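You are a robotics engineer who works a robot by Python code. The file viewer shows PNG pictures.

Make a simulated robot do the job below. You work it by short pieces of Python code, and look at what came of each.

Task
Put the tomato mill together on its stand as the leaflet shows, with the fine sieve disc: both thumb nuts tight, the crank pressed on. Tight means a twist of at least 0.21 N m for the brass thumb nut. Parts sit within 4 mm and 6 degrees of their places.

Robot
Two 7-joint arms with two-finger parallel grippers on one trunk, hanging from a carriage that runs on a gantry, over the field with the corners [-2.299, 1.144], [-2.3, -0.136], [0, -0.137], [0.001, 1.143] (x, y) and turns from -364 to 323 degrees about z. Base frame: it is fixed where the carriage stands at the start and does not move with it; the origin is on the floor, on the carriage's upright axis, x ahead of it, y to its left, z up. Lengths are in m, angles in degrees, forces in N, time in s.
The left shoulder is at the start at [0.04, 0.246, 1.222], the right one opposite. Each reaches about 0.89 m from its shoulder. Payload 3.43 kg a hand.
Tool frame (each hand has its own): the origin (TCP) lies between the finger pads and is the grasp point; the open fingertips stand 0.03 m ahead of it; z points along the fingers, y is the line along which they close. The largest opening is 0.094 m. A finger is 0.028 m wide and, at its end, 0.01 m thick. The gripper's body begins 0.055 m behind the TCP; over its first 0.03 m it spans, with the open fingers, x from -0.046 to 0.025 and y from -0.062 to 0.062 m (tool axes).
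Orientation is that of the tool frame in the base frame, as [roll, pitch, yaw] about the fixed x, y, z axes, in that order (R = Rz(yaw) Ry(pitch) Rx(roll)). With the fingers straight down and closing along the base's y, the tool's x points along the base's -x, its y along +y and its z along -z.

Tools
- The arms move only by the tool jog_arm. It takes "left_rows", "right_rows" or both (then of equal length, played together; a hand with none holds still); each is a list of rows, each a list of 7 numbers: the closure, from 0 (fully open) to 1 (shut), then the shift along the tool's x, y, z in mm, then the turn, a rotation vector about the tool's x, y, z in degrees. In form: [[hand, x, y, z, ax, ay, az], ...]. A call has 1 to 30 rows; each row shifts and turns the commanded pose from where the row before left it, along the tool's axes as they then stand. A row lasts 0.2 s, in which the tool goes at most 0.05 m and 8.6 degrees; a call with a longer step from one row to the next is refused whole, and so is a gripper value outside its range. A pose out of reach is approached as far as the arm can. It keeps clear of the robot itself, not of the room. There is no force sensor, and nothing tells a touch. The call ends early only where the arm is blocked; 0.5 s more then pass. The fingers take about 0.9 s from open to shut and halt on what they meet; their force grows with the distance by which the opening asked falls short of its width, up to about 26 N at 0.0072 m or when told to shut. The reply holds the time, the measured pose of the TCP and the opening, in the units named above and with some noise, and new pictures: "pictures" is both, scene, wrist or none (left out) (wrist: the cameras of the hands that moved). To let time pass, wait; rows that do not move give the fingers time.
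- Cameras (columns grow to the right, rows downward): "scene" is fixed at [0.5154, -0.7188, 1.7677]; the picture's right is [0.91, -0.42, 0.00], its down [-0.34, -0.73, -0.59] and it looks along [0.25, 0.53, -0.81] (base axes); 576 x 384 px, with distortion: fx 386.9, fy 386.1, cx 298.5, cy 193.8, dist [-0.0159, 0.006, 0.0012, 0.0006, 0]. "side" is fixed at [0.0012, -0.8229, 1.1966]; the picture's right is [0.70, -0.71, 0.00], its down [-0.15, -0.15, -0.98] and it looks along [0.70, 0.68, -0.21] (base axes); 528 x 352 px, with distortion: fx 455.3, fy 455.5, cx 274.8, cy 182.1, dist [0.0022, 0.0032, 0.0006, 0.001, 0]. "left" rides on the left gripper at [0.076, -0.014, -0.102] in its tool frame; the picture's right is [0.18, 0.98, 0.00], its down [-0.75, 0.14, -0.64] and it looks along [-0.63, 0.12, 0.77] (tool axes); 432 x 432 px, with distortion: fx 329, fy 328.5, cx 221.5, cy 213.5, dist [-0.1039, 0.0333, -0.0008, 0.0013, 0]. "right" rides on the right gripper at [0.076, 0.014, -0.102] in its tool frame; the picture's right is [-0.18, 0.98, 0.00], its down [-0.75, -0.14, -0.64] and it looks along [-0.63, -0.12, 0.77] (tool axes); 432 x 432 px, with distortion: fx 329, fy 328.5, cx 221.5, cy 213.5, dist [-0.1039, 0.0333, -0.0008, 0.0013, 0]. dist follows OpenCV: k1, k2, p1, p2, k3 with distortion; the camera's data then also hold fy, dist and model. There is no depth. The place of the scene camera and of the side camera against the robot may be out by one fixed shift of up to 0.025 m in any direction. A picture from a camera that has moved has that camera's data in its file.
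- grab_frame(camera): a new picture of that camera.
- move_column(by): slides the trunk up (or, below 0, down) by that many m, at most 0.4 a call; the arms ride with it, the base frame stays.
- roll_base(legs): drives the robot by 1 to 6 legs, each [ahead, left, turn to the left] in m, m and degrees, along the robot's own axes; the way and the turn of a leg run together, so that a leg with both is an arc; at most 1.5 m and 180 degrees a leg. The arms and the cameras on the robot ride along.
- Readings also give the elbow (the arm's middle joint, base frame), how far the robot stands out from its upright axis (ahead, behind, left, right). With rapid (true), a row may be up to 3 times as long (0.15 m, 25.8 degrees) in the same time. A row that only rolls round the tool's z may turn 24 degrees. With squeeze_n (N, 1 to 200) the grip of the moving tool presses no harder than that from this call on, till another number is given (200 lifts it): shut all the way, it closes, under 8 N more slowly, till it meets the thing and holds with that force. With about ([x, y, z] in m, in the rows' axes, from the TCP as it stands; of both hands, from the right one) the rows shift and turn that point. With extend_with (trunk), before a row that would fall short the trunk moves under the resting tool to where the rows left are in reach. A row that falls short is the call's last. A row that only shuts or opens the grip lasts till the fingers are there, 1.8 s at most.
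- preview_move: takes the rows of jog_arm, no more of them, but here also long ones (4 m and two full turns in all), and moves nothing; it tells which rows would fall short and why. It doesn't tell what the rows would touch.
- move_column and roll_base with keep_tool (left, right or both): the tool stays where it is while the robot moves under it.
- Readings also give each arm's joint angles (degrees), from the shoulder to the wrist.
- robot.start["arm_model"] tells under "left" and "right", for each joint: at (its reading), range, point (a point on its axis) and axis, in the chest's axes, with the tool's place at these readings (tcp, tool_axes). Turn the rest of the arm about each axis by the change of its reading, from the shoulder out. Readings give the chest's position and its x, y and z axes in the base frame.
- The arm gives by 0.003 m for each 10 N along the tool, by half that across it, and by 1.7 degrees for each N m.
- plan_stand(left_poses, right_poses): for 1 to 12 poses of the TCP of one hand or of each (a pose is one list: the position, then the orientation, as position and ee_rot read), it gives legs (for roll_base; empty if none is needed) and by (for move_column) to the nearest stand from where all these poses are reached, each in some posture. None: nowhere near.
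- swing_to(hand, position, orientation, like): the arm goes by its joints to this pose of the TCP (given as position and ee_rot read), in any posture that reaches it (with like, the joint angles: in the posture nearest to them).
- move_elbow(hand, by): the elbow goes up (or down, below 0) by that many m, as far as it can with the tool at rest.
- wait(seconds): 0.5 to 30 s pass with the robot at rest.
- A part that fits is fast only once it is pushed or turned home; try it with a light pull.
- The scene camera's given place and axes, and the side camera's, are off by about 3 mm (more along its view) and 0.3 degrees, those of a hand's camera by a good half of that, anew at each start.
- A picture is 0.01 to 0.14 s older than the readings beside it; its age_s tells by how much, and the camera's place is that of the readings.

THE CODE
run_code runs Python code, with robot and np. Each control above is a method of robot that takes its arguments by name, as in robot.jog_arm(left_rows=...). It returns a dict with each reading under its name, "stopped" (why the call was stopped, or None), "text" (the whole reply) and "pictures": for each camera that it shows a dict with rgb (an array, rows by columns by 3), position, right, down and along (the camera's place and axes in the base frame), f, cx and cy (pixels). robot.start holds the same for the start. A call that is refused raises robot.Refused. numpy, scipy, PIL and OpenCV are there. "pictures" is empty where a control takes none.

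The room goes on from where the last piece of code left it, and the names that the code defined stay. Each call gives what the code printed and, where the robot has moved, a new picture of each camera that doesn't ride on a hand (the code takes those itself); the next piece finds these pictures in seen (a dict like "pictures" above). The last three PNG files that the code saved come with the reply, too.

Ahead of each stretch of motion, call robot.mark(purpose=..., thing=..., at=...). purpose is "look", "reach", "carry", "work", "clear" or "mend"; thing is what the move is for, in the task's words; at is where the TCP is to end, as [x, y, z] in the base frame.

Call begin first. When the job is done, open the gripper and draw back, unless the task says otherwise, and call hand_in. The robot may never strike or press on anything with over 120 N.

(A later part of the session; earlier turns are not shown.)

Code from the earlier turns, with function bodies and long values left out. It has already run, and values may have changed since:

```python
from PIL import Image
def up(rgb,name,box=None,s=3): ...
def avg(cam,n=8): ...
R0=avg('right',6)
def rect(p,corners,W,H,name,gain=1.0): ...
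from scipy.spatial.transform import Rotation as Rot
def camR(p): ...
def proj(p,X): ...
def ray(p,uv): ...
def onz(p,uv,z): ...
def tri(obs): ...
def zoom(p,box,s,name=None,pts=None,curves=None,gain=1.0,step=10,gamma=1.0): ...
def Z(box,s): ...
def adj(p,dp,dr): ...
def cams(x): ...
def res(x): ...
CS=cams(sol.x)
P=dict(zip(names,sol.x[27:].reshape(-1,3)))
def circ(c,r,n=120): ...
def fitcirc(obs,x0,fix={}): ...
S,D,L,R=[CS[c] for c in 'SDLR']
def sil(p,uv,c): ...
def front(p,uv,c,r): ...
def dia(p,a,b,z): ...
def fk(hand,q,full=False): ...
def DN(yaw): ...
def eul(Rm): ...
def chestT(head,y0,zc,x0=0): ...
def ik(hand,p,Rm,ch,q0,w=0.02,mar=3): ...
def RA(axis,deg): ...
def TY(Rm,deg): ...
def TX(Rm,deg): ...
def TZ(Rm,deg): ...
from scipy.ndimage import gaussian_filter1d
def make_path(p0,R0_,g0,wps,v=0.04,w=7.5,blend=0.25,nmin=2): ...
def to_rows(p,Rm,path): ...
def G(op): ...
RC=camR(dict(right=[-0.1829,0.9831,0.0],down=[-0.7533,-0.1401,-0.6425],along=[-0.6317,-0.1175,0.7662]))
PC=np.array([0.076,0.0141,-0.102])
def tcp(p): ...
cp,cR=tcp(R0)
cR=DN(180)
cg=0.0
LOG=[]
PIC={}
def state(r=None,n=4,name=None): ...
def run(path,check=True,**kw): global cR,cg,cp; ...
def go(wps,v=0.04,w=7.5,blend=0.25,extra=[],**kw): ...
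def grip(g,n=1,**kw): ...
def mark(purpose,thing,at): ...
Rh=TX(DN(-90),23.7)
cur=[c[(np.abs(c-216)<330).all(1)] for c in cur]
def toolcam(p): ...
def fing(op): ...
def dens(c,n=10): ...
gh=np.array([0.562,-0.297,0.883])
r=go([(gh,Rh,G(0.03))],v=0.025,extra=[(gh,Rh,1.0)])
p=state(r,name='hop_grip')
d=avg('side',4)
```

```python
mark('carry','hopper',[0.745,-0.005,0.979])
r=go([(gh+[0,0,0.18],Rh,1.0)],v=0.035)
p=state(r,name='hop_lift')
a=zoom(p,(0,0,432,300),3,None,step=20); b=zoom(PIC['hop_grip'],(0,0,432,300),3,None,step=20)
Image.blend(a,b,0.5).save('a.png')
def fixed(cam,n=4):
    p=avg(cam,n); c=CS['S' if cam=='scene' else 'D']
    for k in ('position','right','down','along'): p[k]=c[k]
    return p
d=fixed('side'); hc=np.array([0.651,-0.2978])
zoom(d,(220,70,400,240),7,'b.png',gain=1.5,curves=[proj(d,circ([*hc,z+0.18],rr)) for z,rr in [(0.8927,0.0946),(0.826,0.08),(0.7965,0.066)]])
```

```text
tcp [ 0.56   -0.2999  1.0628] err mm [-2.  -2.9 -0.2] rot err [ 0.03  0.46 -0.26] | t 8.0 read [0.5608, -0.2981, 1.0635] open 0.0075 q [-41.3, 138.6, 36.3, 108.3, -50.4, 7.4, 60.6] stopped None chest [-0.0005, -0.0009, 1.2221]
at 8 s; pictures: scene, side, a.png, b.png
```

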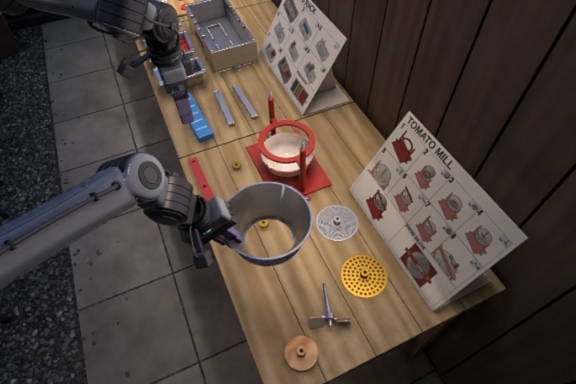

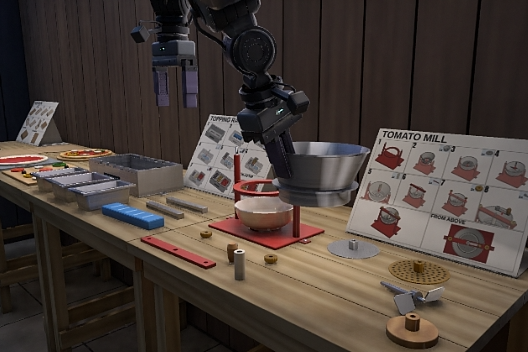

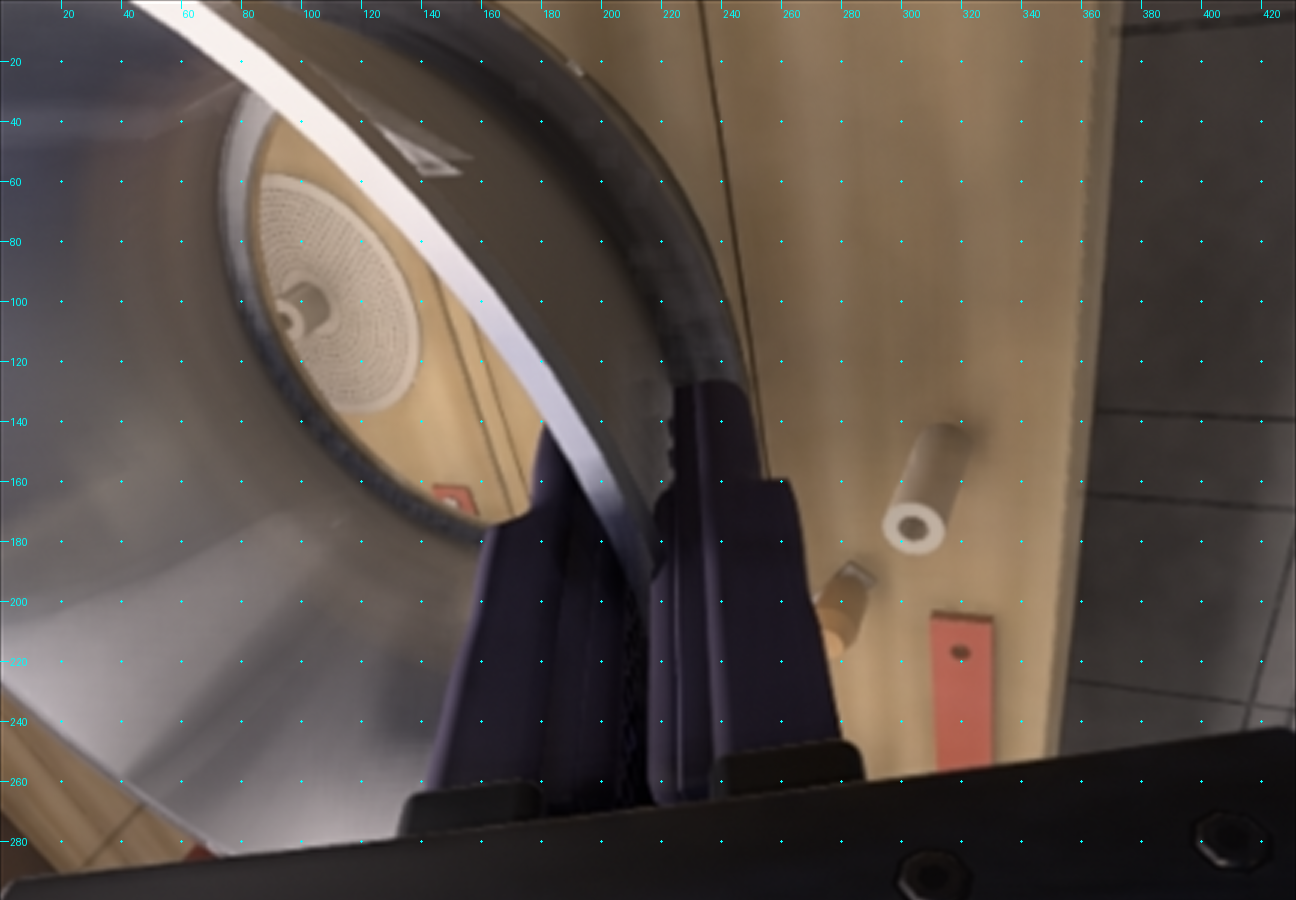

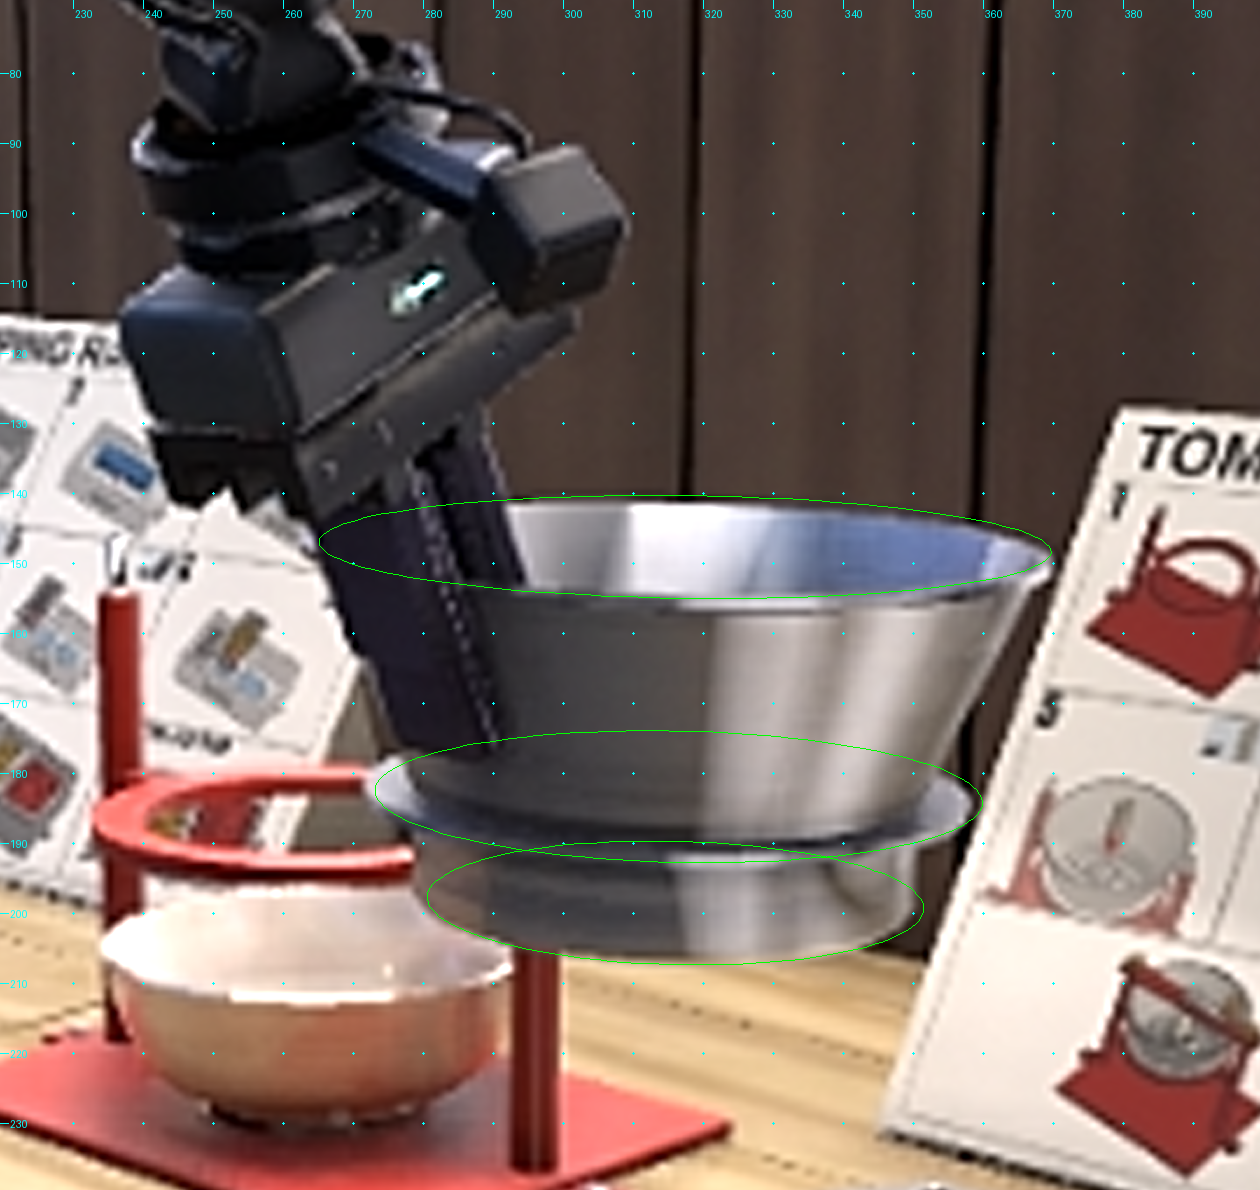

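```python
mark('carry','hopper',[0.745,-0.005,0.979])
r=robot.roll_base(legs=[[0,0,27]])
print(r['text'])
hd=r['robot x, y, heading']
Rz=RA([0,0,1],27); cp=Rz@cp; cR=Rz@cR
p=state(r,name='hop_turn')
zoom(p,(0,0,432,300),3,'a.png',step=20)
```

```text
t: 9.6
left_position: [0.4926, 0.2899, 1.1679]
left_ee_rot: [-179.9, 0.0, -152.8]
left_opening: 0.0939
left_joint angles: [126.2, -3.7, -121.8, 57.7, -83.6, 48.0, 143.6]
left_elbow: [0.197, 0.3225, 1.4068]
right_position: [0.6327, -0.0098, 1.0611]
right_ee_rot: [-156.1, 0.0, -63.0]
right_opening: 0.0075
right_joint angles: [-41.3, 138.4, 36.3, 108.7, -50.1, 6.6, 60.7]
right_elbow: [0.4183, -0.3015, 1.403]
trunk travel left (down, up): [-0.375, 0.406]
robot x, y, heading: [0.0002, 0.0024, 27.3]
stands out: [0.625, 0.094, 0.312, 0.541]
chest position: [-0.0002, -0.0002, 1.2222]
chest axes: [[0.8899, 0.4562, -0.0001], [-0.4562, 0.8899, 0.0006], [0.0004, -0.0005, 1.0]]
tcp [ 0.634  -0.0101  1.0622] err mm [-1.6 -0.6 -0.8] rot err [ 0.03 -0.06 -0.11] | t 9.6 read [0.6327, -0.0098, 1.0611] open 0.0075 q [-41.3, 138.4, 36.3, 108.7, -50.1, 6.6, 60.7] stopped None chest [-0.0002, -0.0002, 1.2222]
at 10 s; pictures: scene, side, a.png
```

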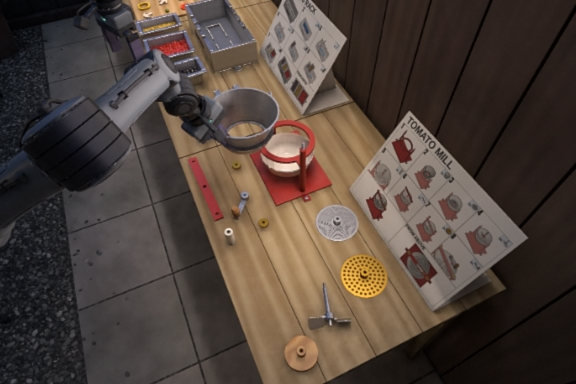

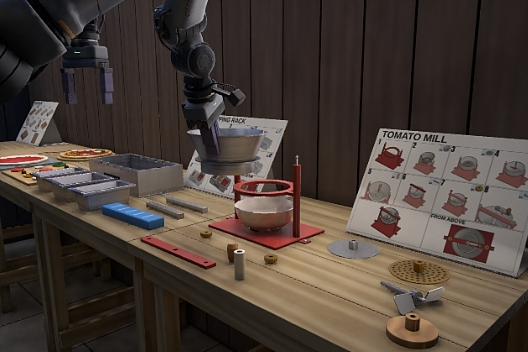

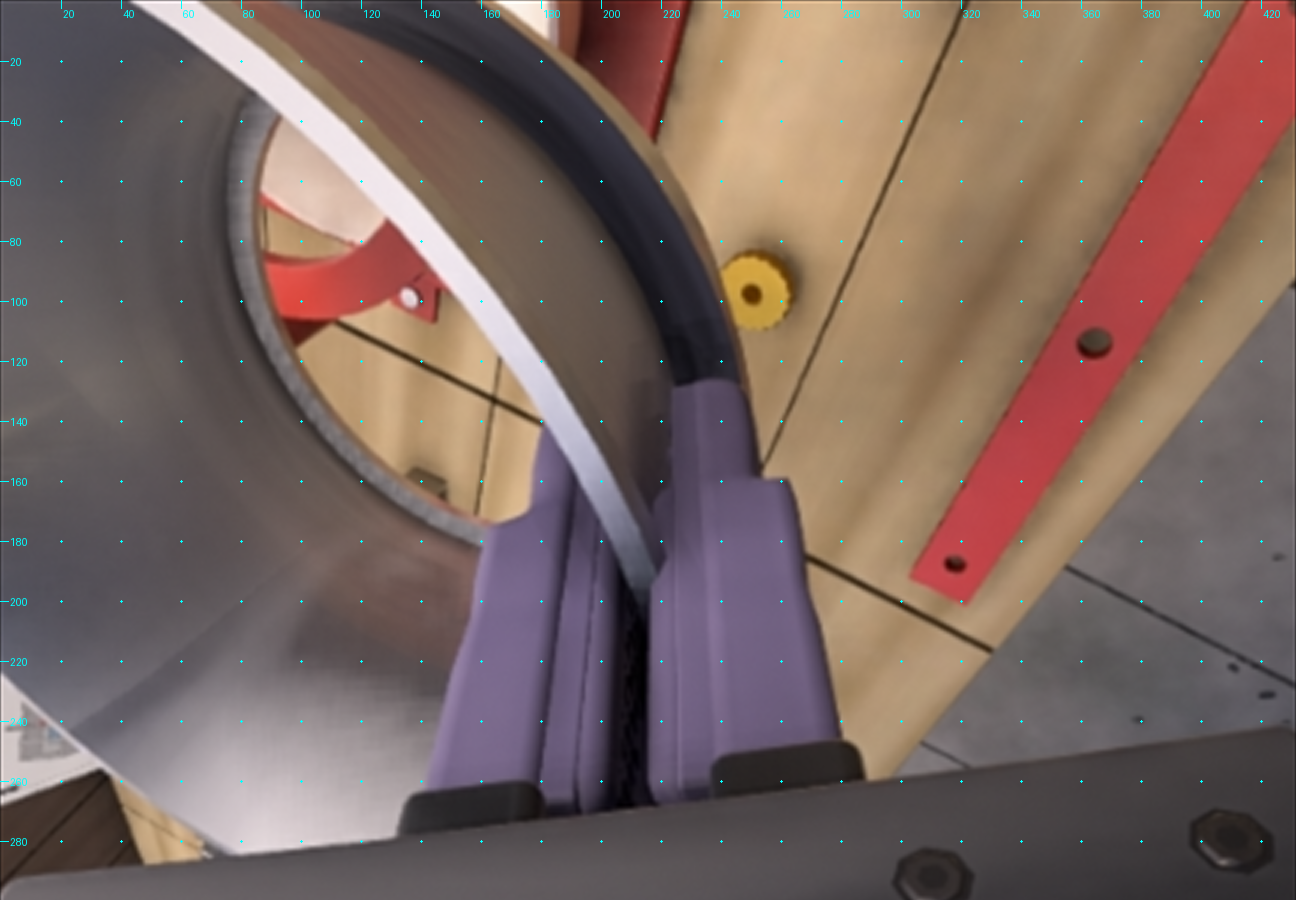

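```python
pg=PIC['hop_grip']; hb=pg['Rt'].T@(np.array([0.651,-0.2978,0.7965])-pg['tcp']); print(hb)
C=np.array([0.8312,0.0252])
Rp=RA([0,0,1],25)@Rh
def at_h(z,dx=0,dy=0): return np.array([C[0]+dx,C[1]+dy,z])-Rp@hb
err=p['tcp']-cp
mark('carry','hopper',at_h(0.892))
r=go([(at_h(0.972,-0.015)-err,Rp,1.0),(at_h(0.937)-err,Rp,1.0)],v=0.03,blend=0.4)
p=state(r,name='hop_hover')
hbw=p['tcp']+p['Rt']@hb; print('hopper bottom',hbw)
zoom(p,(0,0,432,300),3,'a.png',step=20)
d=fixed('side'); s=fixed('scene')
dz=hbw[2]-0.7965
cs=[circ([*hbw[:2],z+dz],rr) for z,rr in [(0.8927,0.0946),(0.826,0.08),(0.7965,0.066)]]+[circ([*C,0.9205],0.068),circ([*C,0.9205],0.085)]
zoom(d,(215,130,315,215),14,'b.png',gain=1.5,curves=[proj(d,c) for c in cs])
zoom(s,(235,80,335,185),12,'c.png',curves=[proj(s,c) for c in cs])
```

```text
[-0.0008 -0.0465  0.1158]
tcp [ 0.7516 -0.0141  1.0253] err mm [-0.8 -1.5  0.3] rot err [ 0.14 -0.11  0.03] | t 12.0 read [0.7511, -0.0134, 1.0244] open 0.0075 q [-56.2, 144.1, 36.8, 81.4, -44.4, 13.8, 49.4] stopped None chest [-0.0007, -0.0004, 1.222]
hopper bottom [0.8321 0.0245 0.9383]
at 12 s; pictures: scene, side, a.png, b.png, c.png
```

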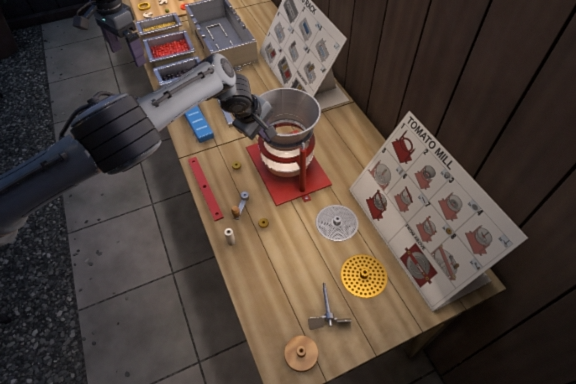

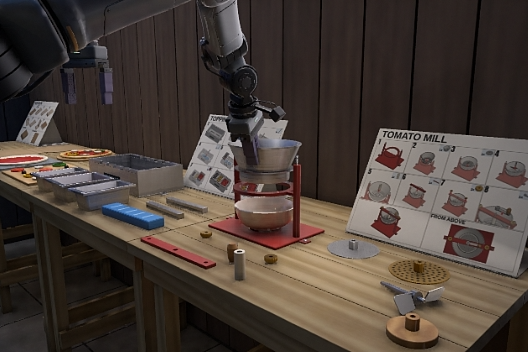

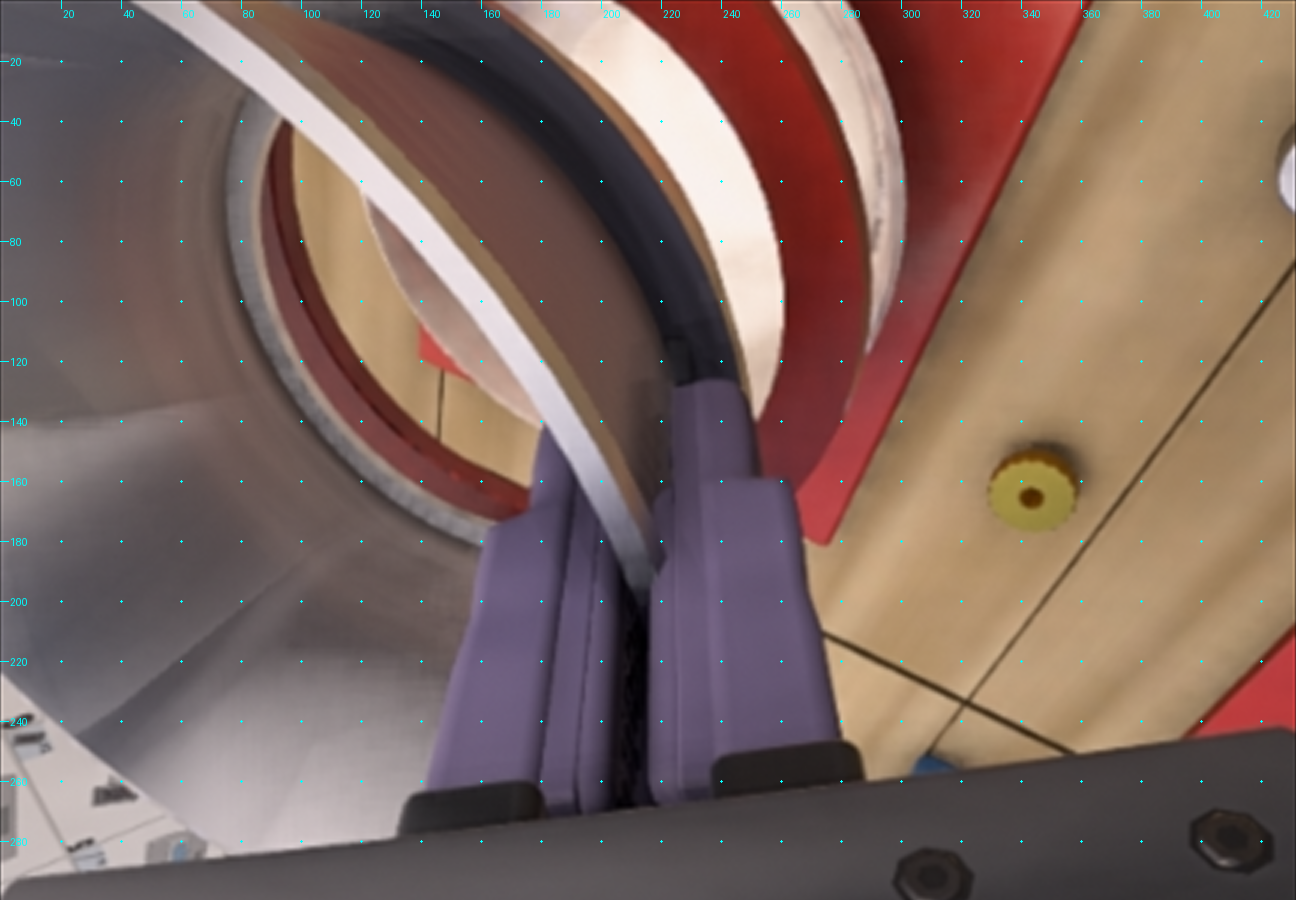

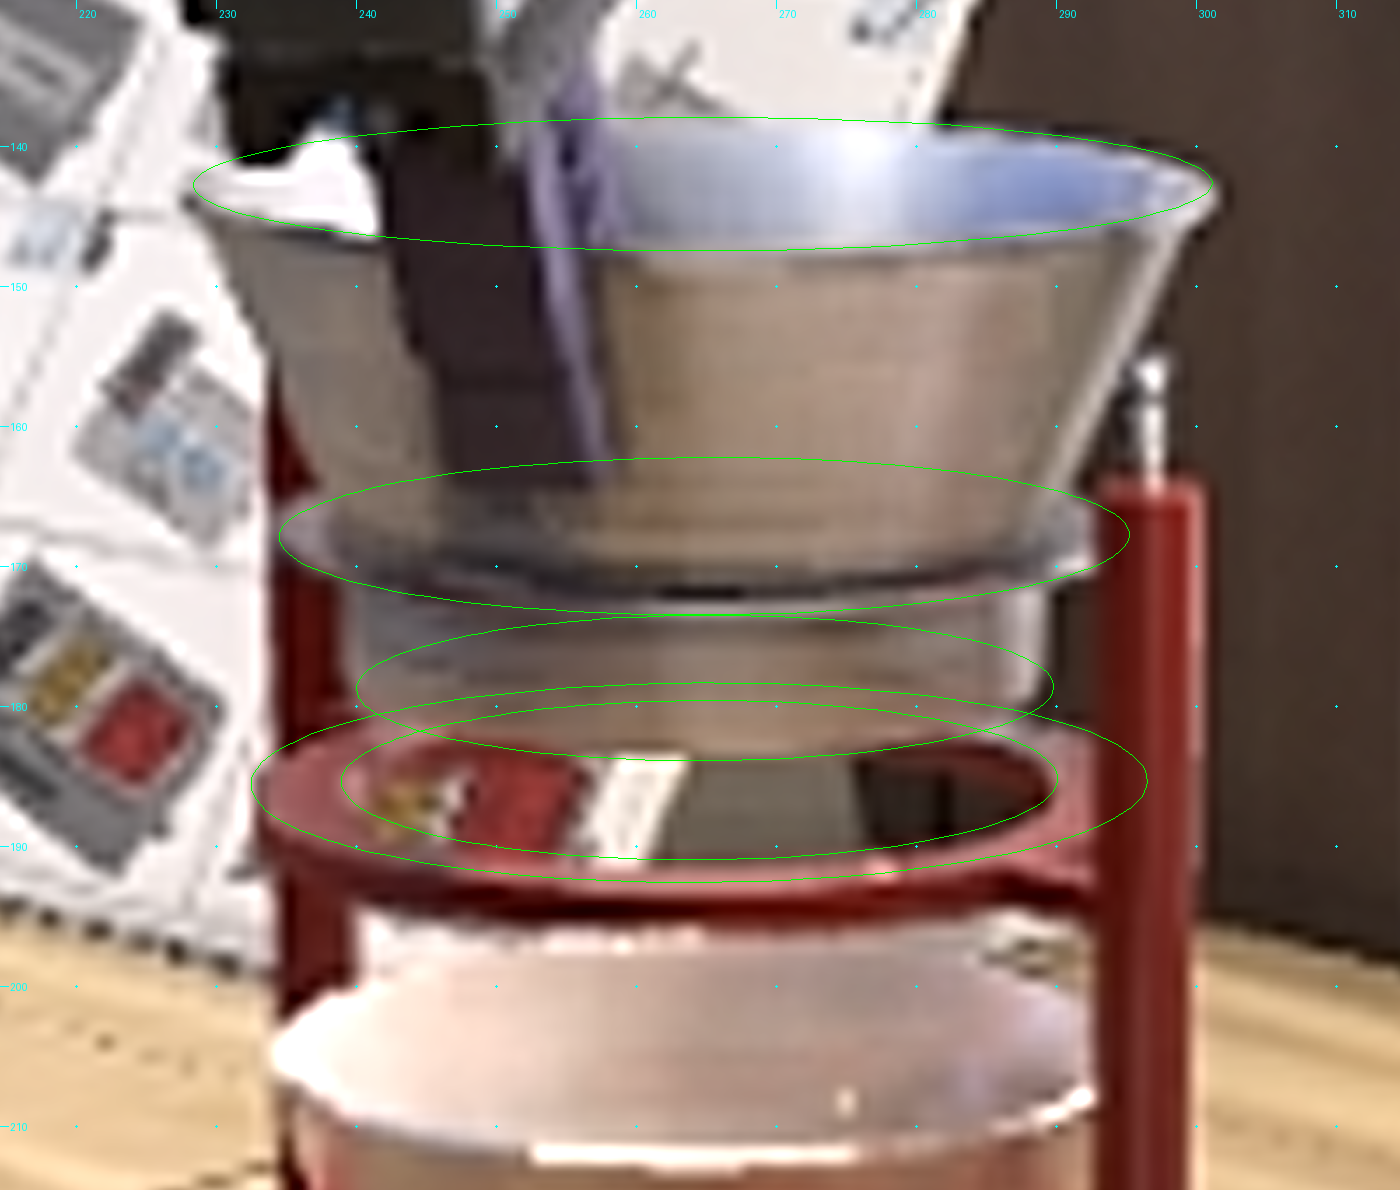

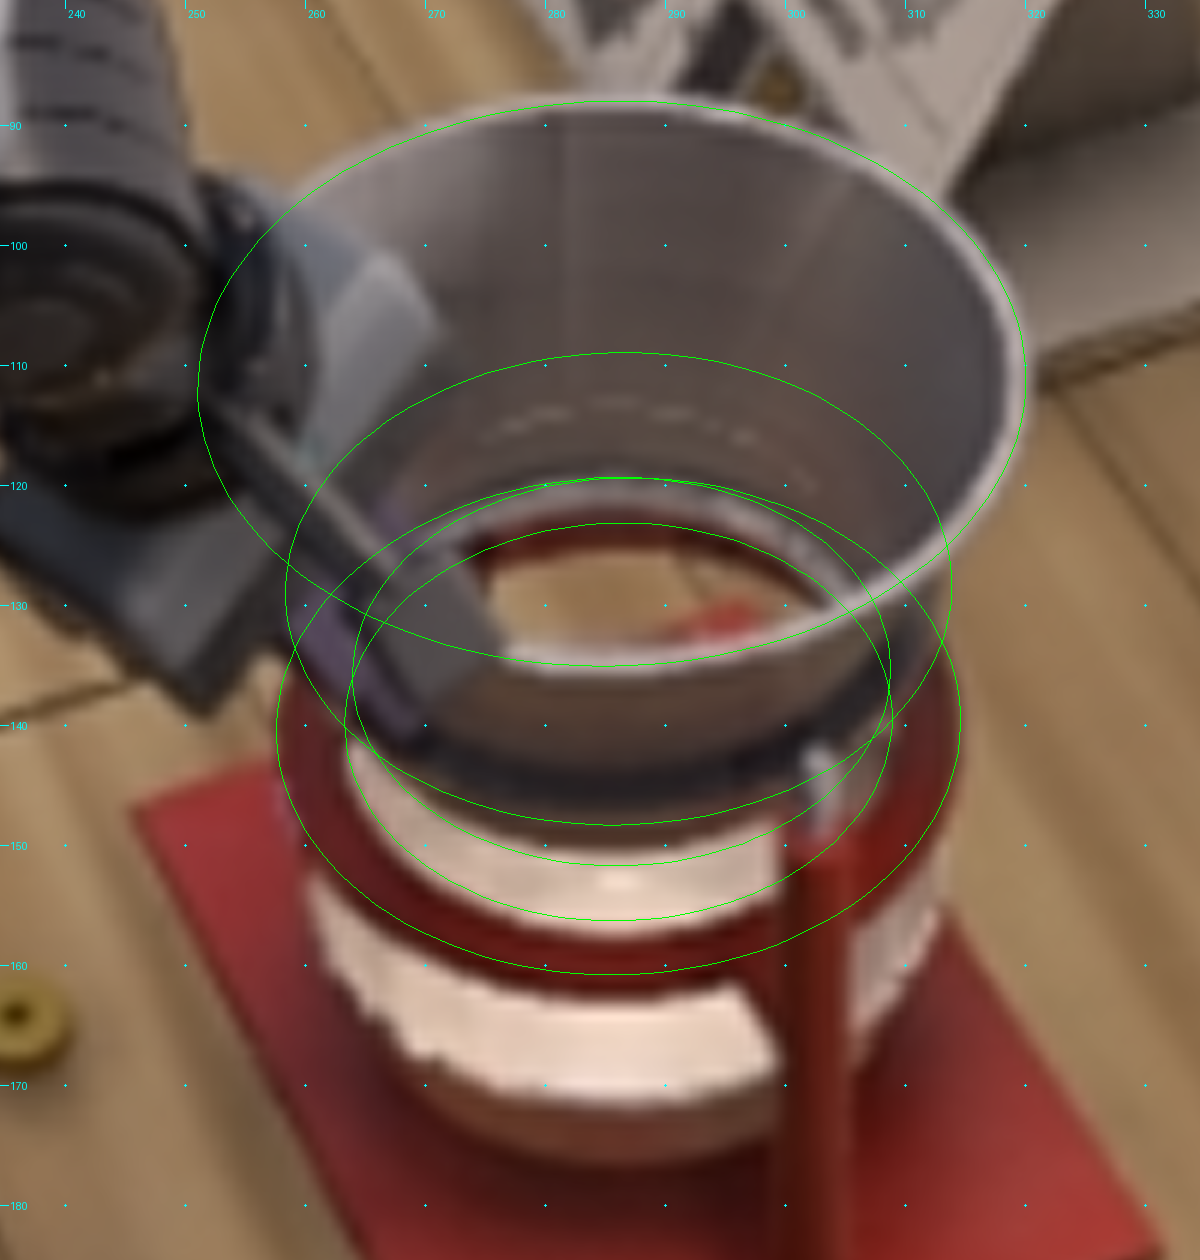

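```python
from scipy.ndimage import map_coordinates
def snap(p,uv,n,w=2.5,sign=0,wid=1.5):
    n=np.array(n,float)/np.linalg.norm(n); t=np.array([-n[1],n[0]])
    s=np.arange(-w-1.5,w+1.51,0.1); prof=np.zeros((len(s),3))
    for o in np.linspace(-wid,wid,5):
        q=np.array(uv)+np.outer(s,n)+o*t
        for c in range(3): prof[:,c]+=map_coordinates(p['f32'][...,c],[q[:,1],q[:,0]],order=1,mode='nearest')/5
    g=gaussian_filter1d(prof,5,axis=0,order=1)
    m=np.linalg.norm(g,axis=1) if sign==0 else sign*g.sum(1)
    m[np.abs(s)>w]=-1e9; i=np.argmax(m)
    return np.array(uv)+s[i]*n, m[i]*10, abs(s[i])<w-0.15
def edgepts(p,poly,k=3,w=2.0,sign=0):
    from scipy.interpolate import splprep,splev
    poly=np.array(poly); tck,_=splprep(poly.T,s=0,k=min(3,len(poly)-1)); u=np.linspace(0,1,k*len(poly))
    q=np.array(splev(u,tck)).T; dq=np.array(splev(u,tck,der=1)).T; out=[]
    for a,b in zip(q,dq):
        if not(2<a[0]<p['rgb'].shape[1]-3 and 2<a[1]<p['rgb'].shape[0]-3): continue
        e,m,ok=snap(p,a,[-b[1],b[0]],w,sign)
        if ok: out.append(e)
    return np.array(out)
z3=Z((0,0),3)
def E(p,l,**k): return edgepts(p,[z3(*q) for q in l],**k)
p=PIC['hop_hover']
rin=np.vstack([E(p,[(630,0),(700,68),(750,160),(778,250),(783,320),(762,410)]),E(p,[(272,160),(290,250),(330,335),(380,410),(440,465),(520,503)])])
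led=E(p,[(277,112),(255,170),(255,240),(280,325),(330,410),(400,470),(480,518)],w=1.5)
fl=E(p,[(510,0),(600,80),(680,190),(725,290),(748,380)])
zoom(p,(60,0,310,190),5.5,'a.png',pts=np.vstack([rin,led,fl]),step=20)
def show(x): print(x[0],'rms',np.sqrt(np.mean(x[1]**2)).round(2))
show(fitcirc([(p,rin)],np.array([*C,0.9205,0.068]),fix={2:0.9205}))
show(fitcirc([(p,rin)],np.array([*C,0.9205,0.068])))
show(fitcirc([(p,led)],np.array([*C,0.9413,0.056]),fix={2:0.9413}))
show(fitcirc([(p,fl)],np.array([*C,0.967,0.08]),fix={2:0.967,3:0.08}))
g=PIC['hop_grip']
ledg=E(g,[(272,112),(248,170),(248,240),(275,325),(325,410),(395,472),(480,521)],w=1.5)
flg=E(g,[(510,0),(600,80),(680,190),(725,290),(748,380)])
show(fitcirc([(g,ledg)],np.array([0.651,-0.2978,0.7995,0.056]),fix={2:0.7995}))
show(fitcirc([(g,flg)],np.array([0.651,-0.2978,0.825,0.08]),fix={2:0.825,3:0.08}))
h=PIC['hop_pre']
ledh=E(h,[(395,22),(340,70),(318,170),(340,270),(400,352),(480,405),(560,417),(625,390)],w=1.5)
show(fitcirc([(h,ledh)],np.array([0.651,-0.2978,0.7995,0.056]),fix={2:0.7995}))
zoom(g,(60,0,310,190),5.5,'b.png',pts=np.vstack([ledg,flg]),step=20)
```

```text
[0.8322 0.0219 0.9205 0.069 ] rms 0.7
[ 0.7392 -0.1001  1.1039  0.0032] rms 0.7
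[0.8304 0.0213 0.9413 0.0581] rms 0.07
[0.8335 0.0228 0.967  0.08  ] rms 0.52
[ 0.6518 -0.2997  0.7995  0.0576] rms 0.67
[ 0.6524 -0.2998  0.825   0.08  ] rms 0.35
[ 0.6536 -0.3005  0.7995  0.0571] rms 0.8
at 12 s; pictures: a.png, b.png
```

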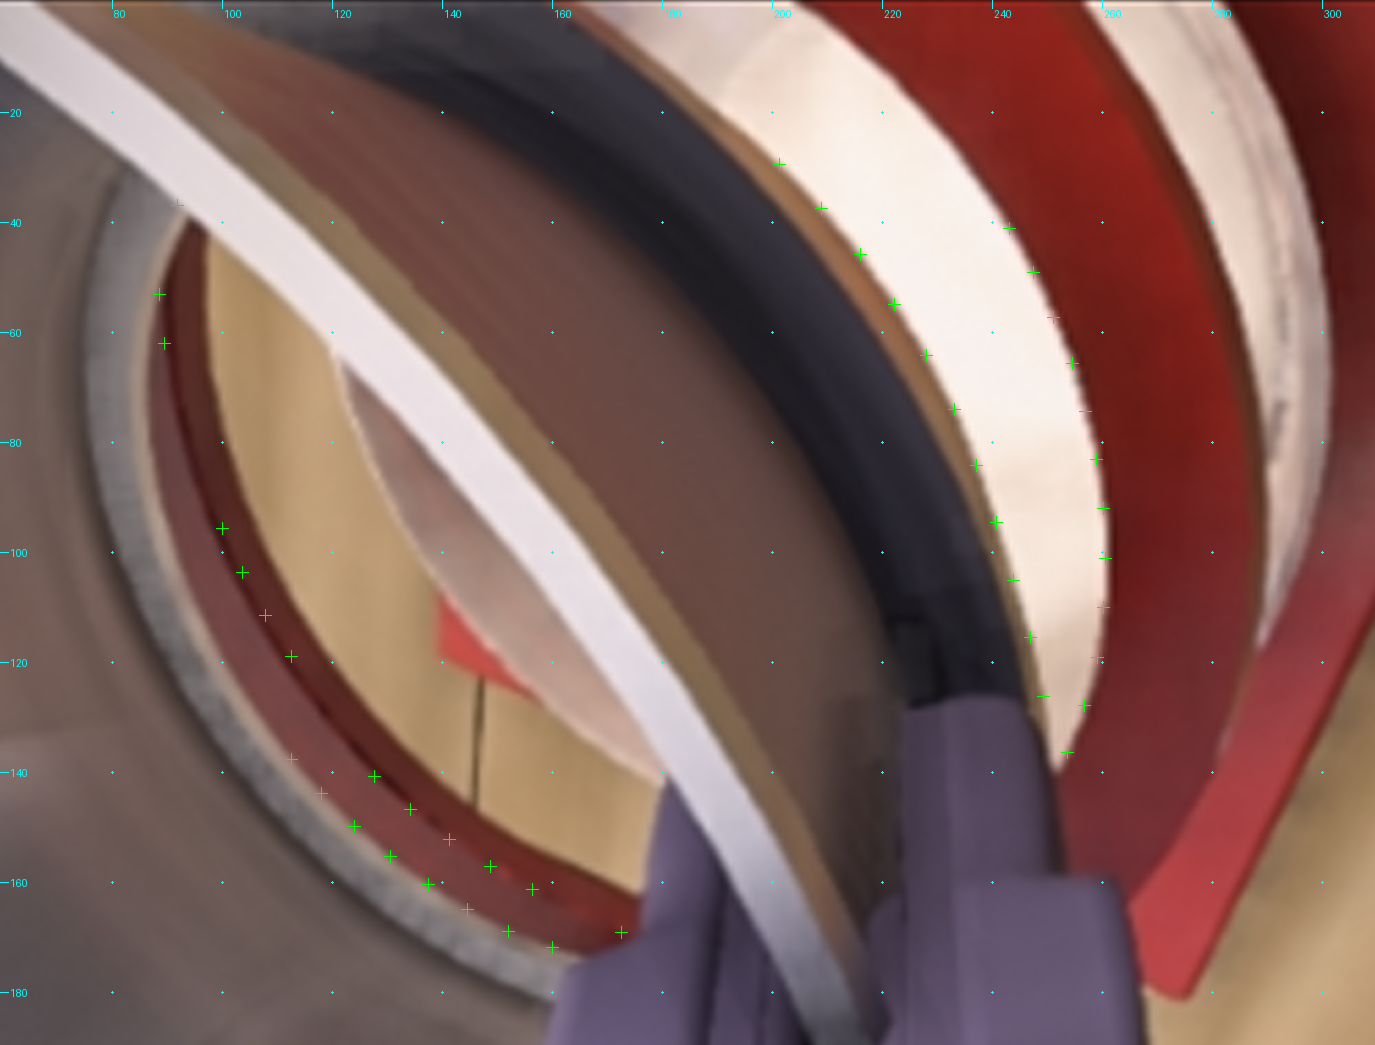

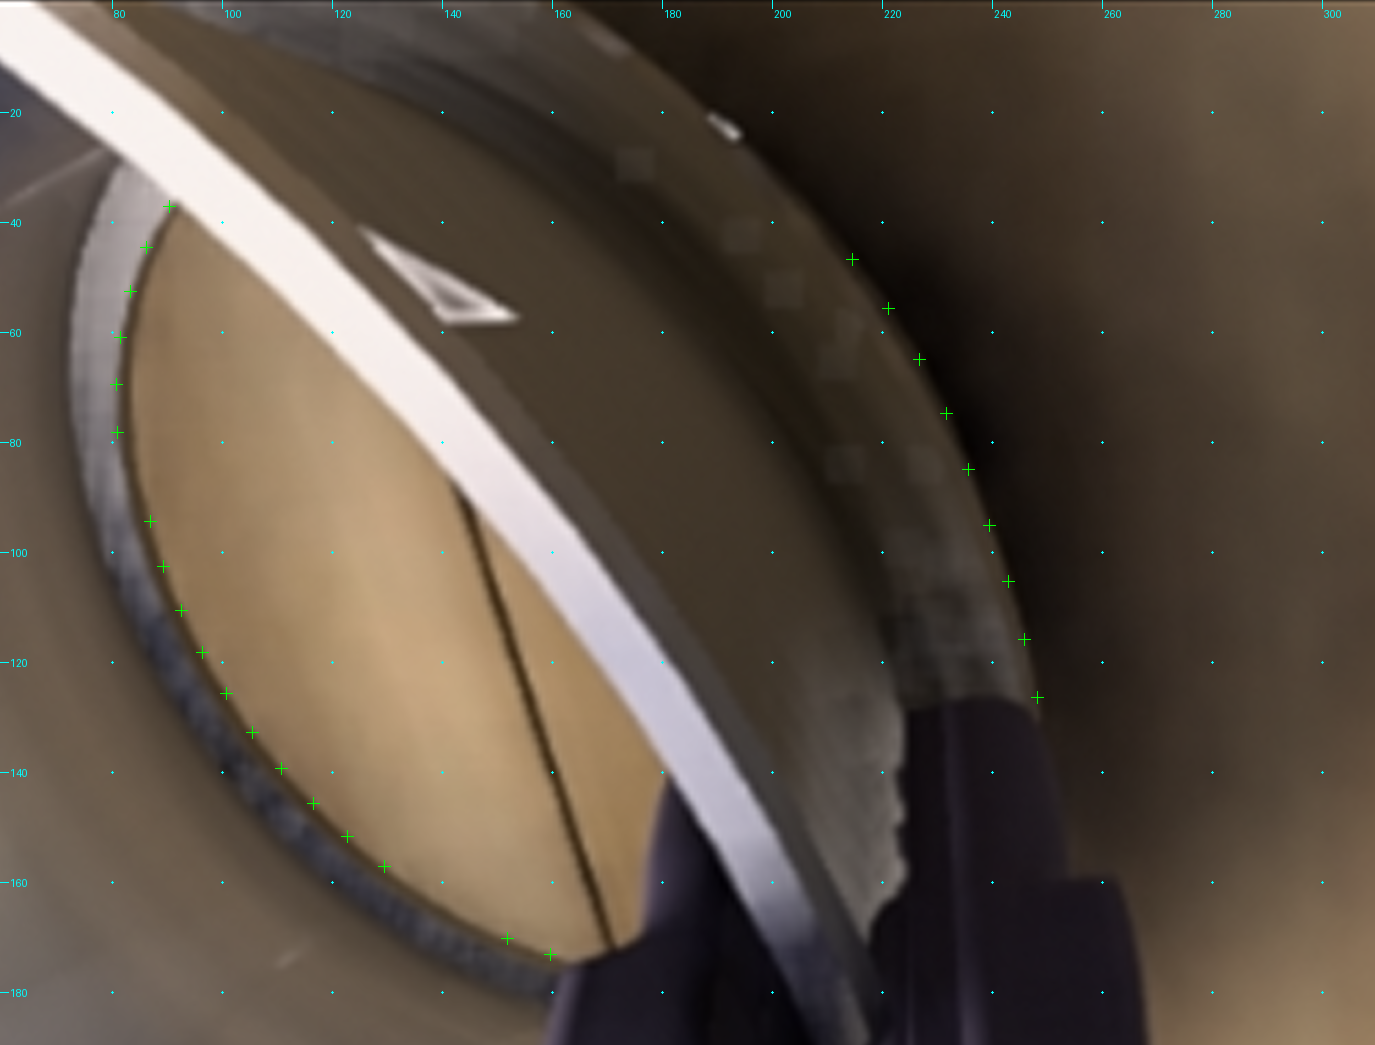

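```python
b0=cp+cR@hb; R2=TX(cR,0.9)
def about(b,Rm,off): return b-Rm@off
tgt=about(b0+[0,-0.0003,-0.0465],R2,hb)
mark('carry','hopper',tgt)
r=go([(about(b0+[0,-0.0003,-0.012],R2,hb),R2,1.0),(tgt,R2,1.0)],v=0.012)
p=state(r,name='hop_set')
d=fixed('side'); s=fixed('scene')
cs=[circ([*C,z+0.0955],rr) for z,rr in [(0.8927,0.0946),(0.826,0.08),(0.7965,0.066)]]
zoom(d,(215,130,315,215),14,'b.png',gain=1.5,curves=[proj(d,c) for c in cs])
zoom(p,(0,0,432,300),3,'a.png',step=20)
```

```text
tcp [ 0.7502 -0.0148  0.9777] err mm [-0.9 -1.3  0.6] rot err [-0.04 -0.13 -0.19] | t 13.5 read [0.7498, -0.0136, 0.9772] open 0.0075 q [-60.9, 143.5, 36.2, 82.4, -40.1, 8.8, 50.4] stopped None chest [-0.0006, -0.0004, 1.222]
at 14 s; pictures: scene, side, b.png, a.png
```

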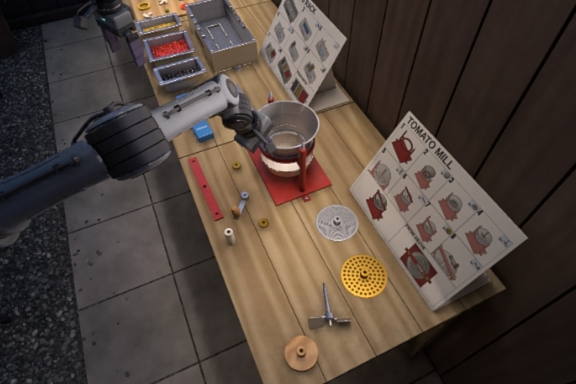

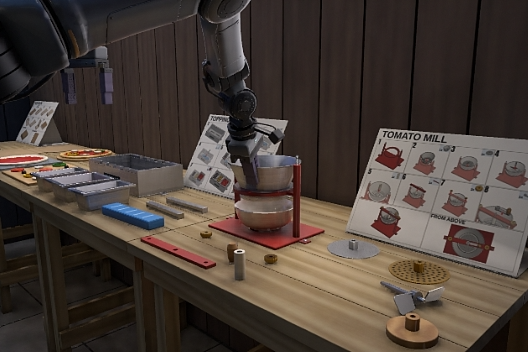

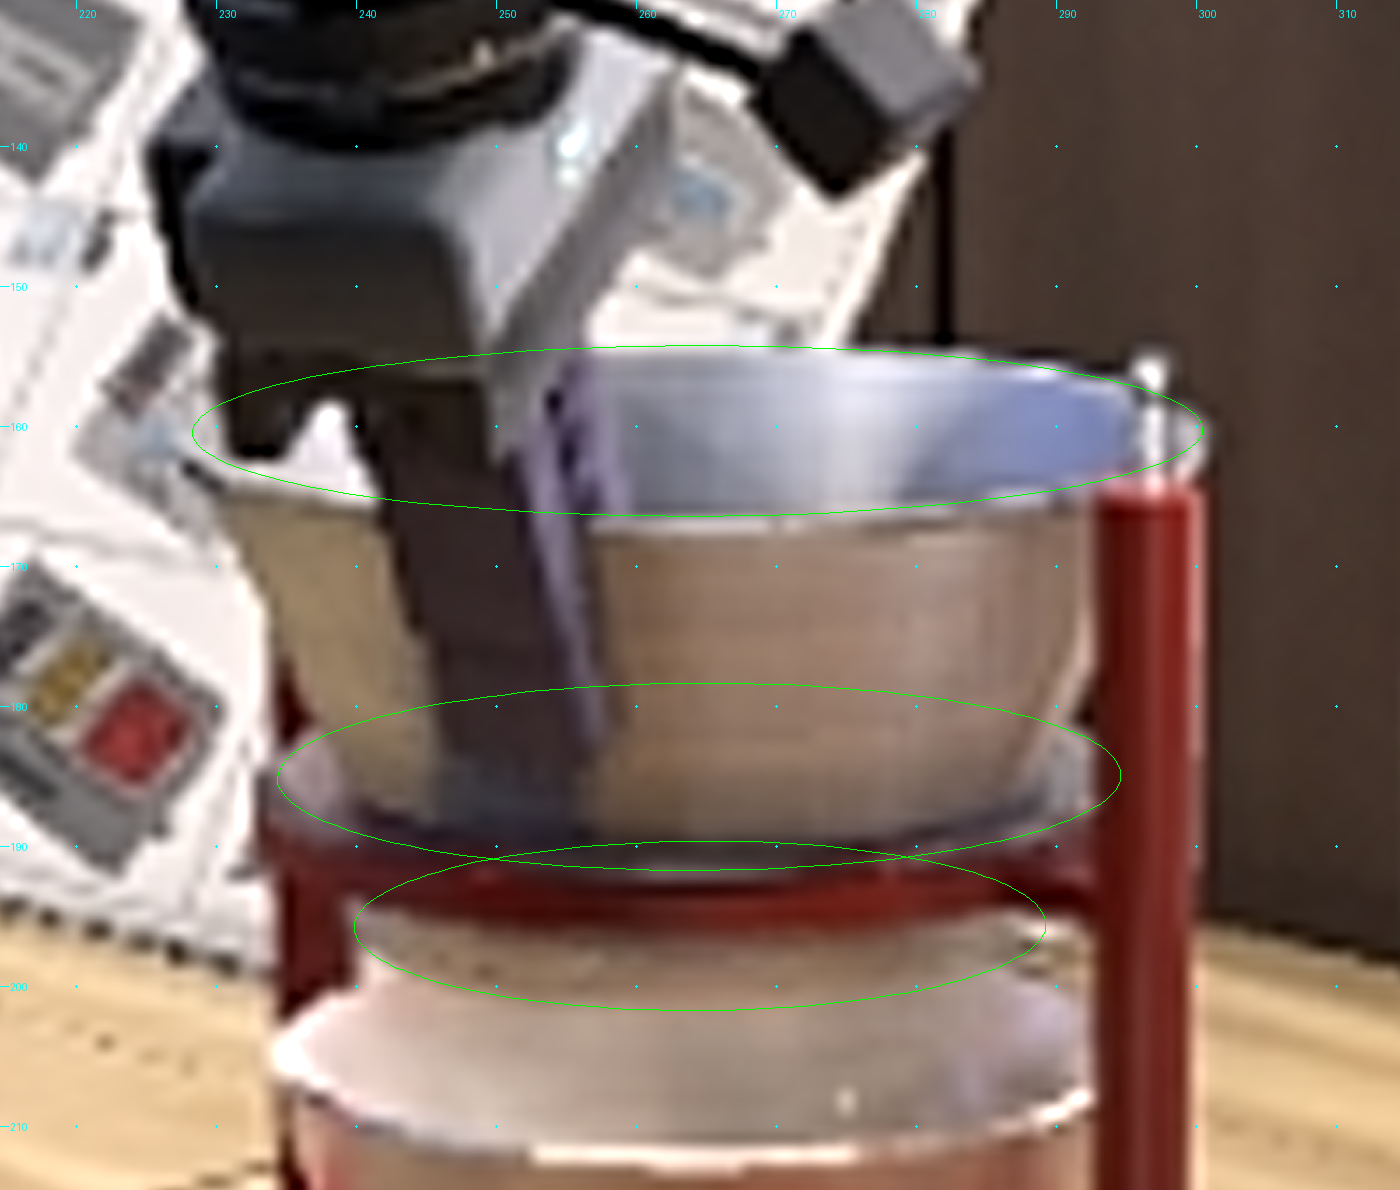

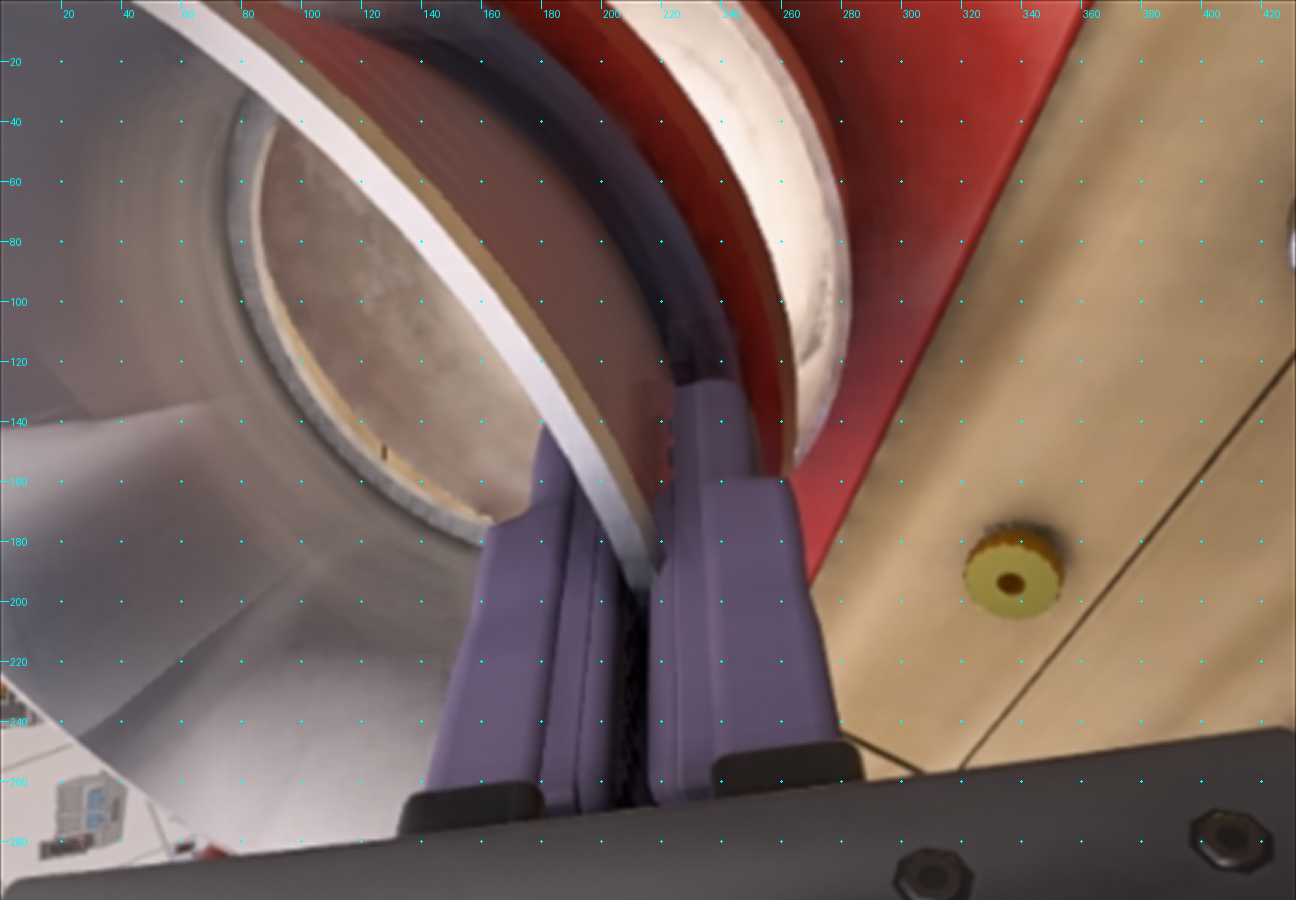

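```python
sc=Z((170,80),4); sd=Z((340,115),8)
print('leaflet',[tri([(S,sc(*a)),(D,sd(*b))])[0] for a,b in [((957,122),(320,103)),((1057,925),(1415,1300))]], onz(S,sc(718,440),0.797))
w1=np.array([0.735,-0.07,1.085]); Rw=TX(DN(-52),10)
q=np.array(r['right_joint angles'])
for head,y0 in [(27,0),(27,-0.08),(45,-0.08),(60,-0.08),(72,-0.08)]:
    q,e=ik('right',w1,Rw,chestT(head,y0,1.2226),q); print(head,y0,np.round(q),round(e,1))
for pp in ([0.86,-0.2,0.97],[0.875,-0.232,0.83],[0.86,-0.2,1.07],[0.83,0.025,1.07],[0.83,0.025,0.93]):
    q,e=ik('right',pp,DN(-45),chestT(72,-0.08,1.2226),q); print(pp,np.round(q),round(e,1))
low=cp+[0,0,-0.002]
mark('carry','hopper',low)
r=run([(low,cR,1.0)])
p=state(r,name='hop_set2')
mark('clear','hopper',w1)
r=grip(G(0.03))
r=go([(low-0.065*cR[:,2],cR,G(0.034)),(w1,Rw,G(0.045))],v=0.035,blend=0.3)
p=state(r,name='hop_done')
d=fixed('side'); s=fixed('scene')
zoom(d,(215,130,315,215),14,'b.png',gain=1.5,curves=[proj(d,c) for c in cs])
zoom(p,(0,0,432,300),3,'a.png',step=20)
```

```text
leaflet [array([ 1.1146, -0.1421,  1.065 ]), array([ 0.9723, -0.5666,  0.7997])] [ 0.9666 -0.1439  0.797 ]
27 0 [-52. 144.  39.  72. -63.  33.  23.] 0.0
27 -0.08 [-63. 144.  61.  69. -73.  21.  22.] 23.0
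45 -0.08 [-33. 130.  19.  87. -61.  29.  34.] 0.0
60 -0.08 [  4. 126. -22.  99. -58.  27.  34.] 0.0
72 -0.08 [ 30. 131. -51. 103. -59.  26.  30.] 0.0
[0.86, -0.2, 0.97] [  2. 111. -58.  58. -49.  46.   1.] 0.0
[0.875, -0.232, 0.83] [-48.  97. -31.  44. -17.  50.  20.] 0.0
[0.86, -0.2, 1.07] [ -1. 120. -55.  56. -57.  55.  -5.] 0.0
[0.83, 0.025, 1.07] [-26. 128. -23.  65. -52.  52.  22.] 0.0
[0.83, 0.025, 0.93] [-41. 118. -13.  65. -43.  41.  28.] 0.0
tcp [ 0.75   -0.0143  0.9753] err mm [-1.1 -0.8  0.2] rot err [-0.07 -0.26 -0.01] | t 14.5 read [0.7495, -0.0131, 0.9761] open 0.0075 q [-61.0, 143.4, 36.2, 82.5, -40.0, 8.6, 50.4] stopped None chest [-0.0005, -0.0005, 1.2221]
tcp [ 0.7324 -0.0708  1.0852] err mm [-2.6 -0.8  0.2] rot err [ 0.28 -0.07  0.03] | t 17.1 read [0.732, -0.0704, 1.0845] open 0.0444 q [-48.2, 146.0, 30.2, 75.0, -54.7, 36.7, 27.9] stopped None chest [-0.0004, -0.0004, 1.2225]
at 17 s; pictures: scene, side, b.png, a.png
```

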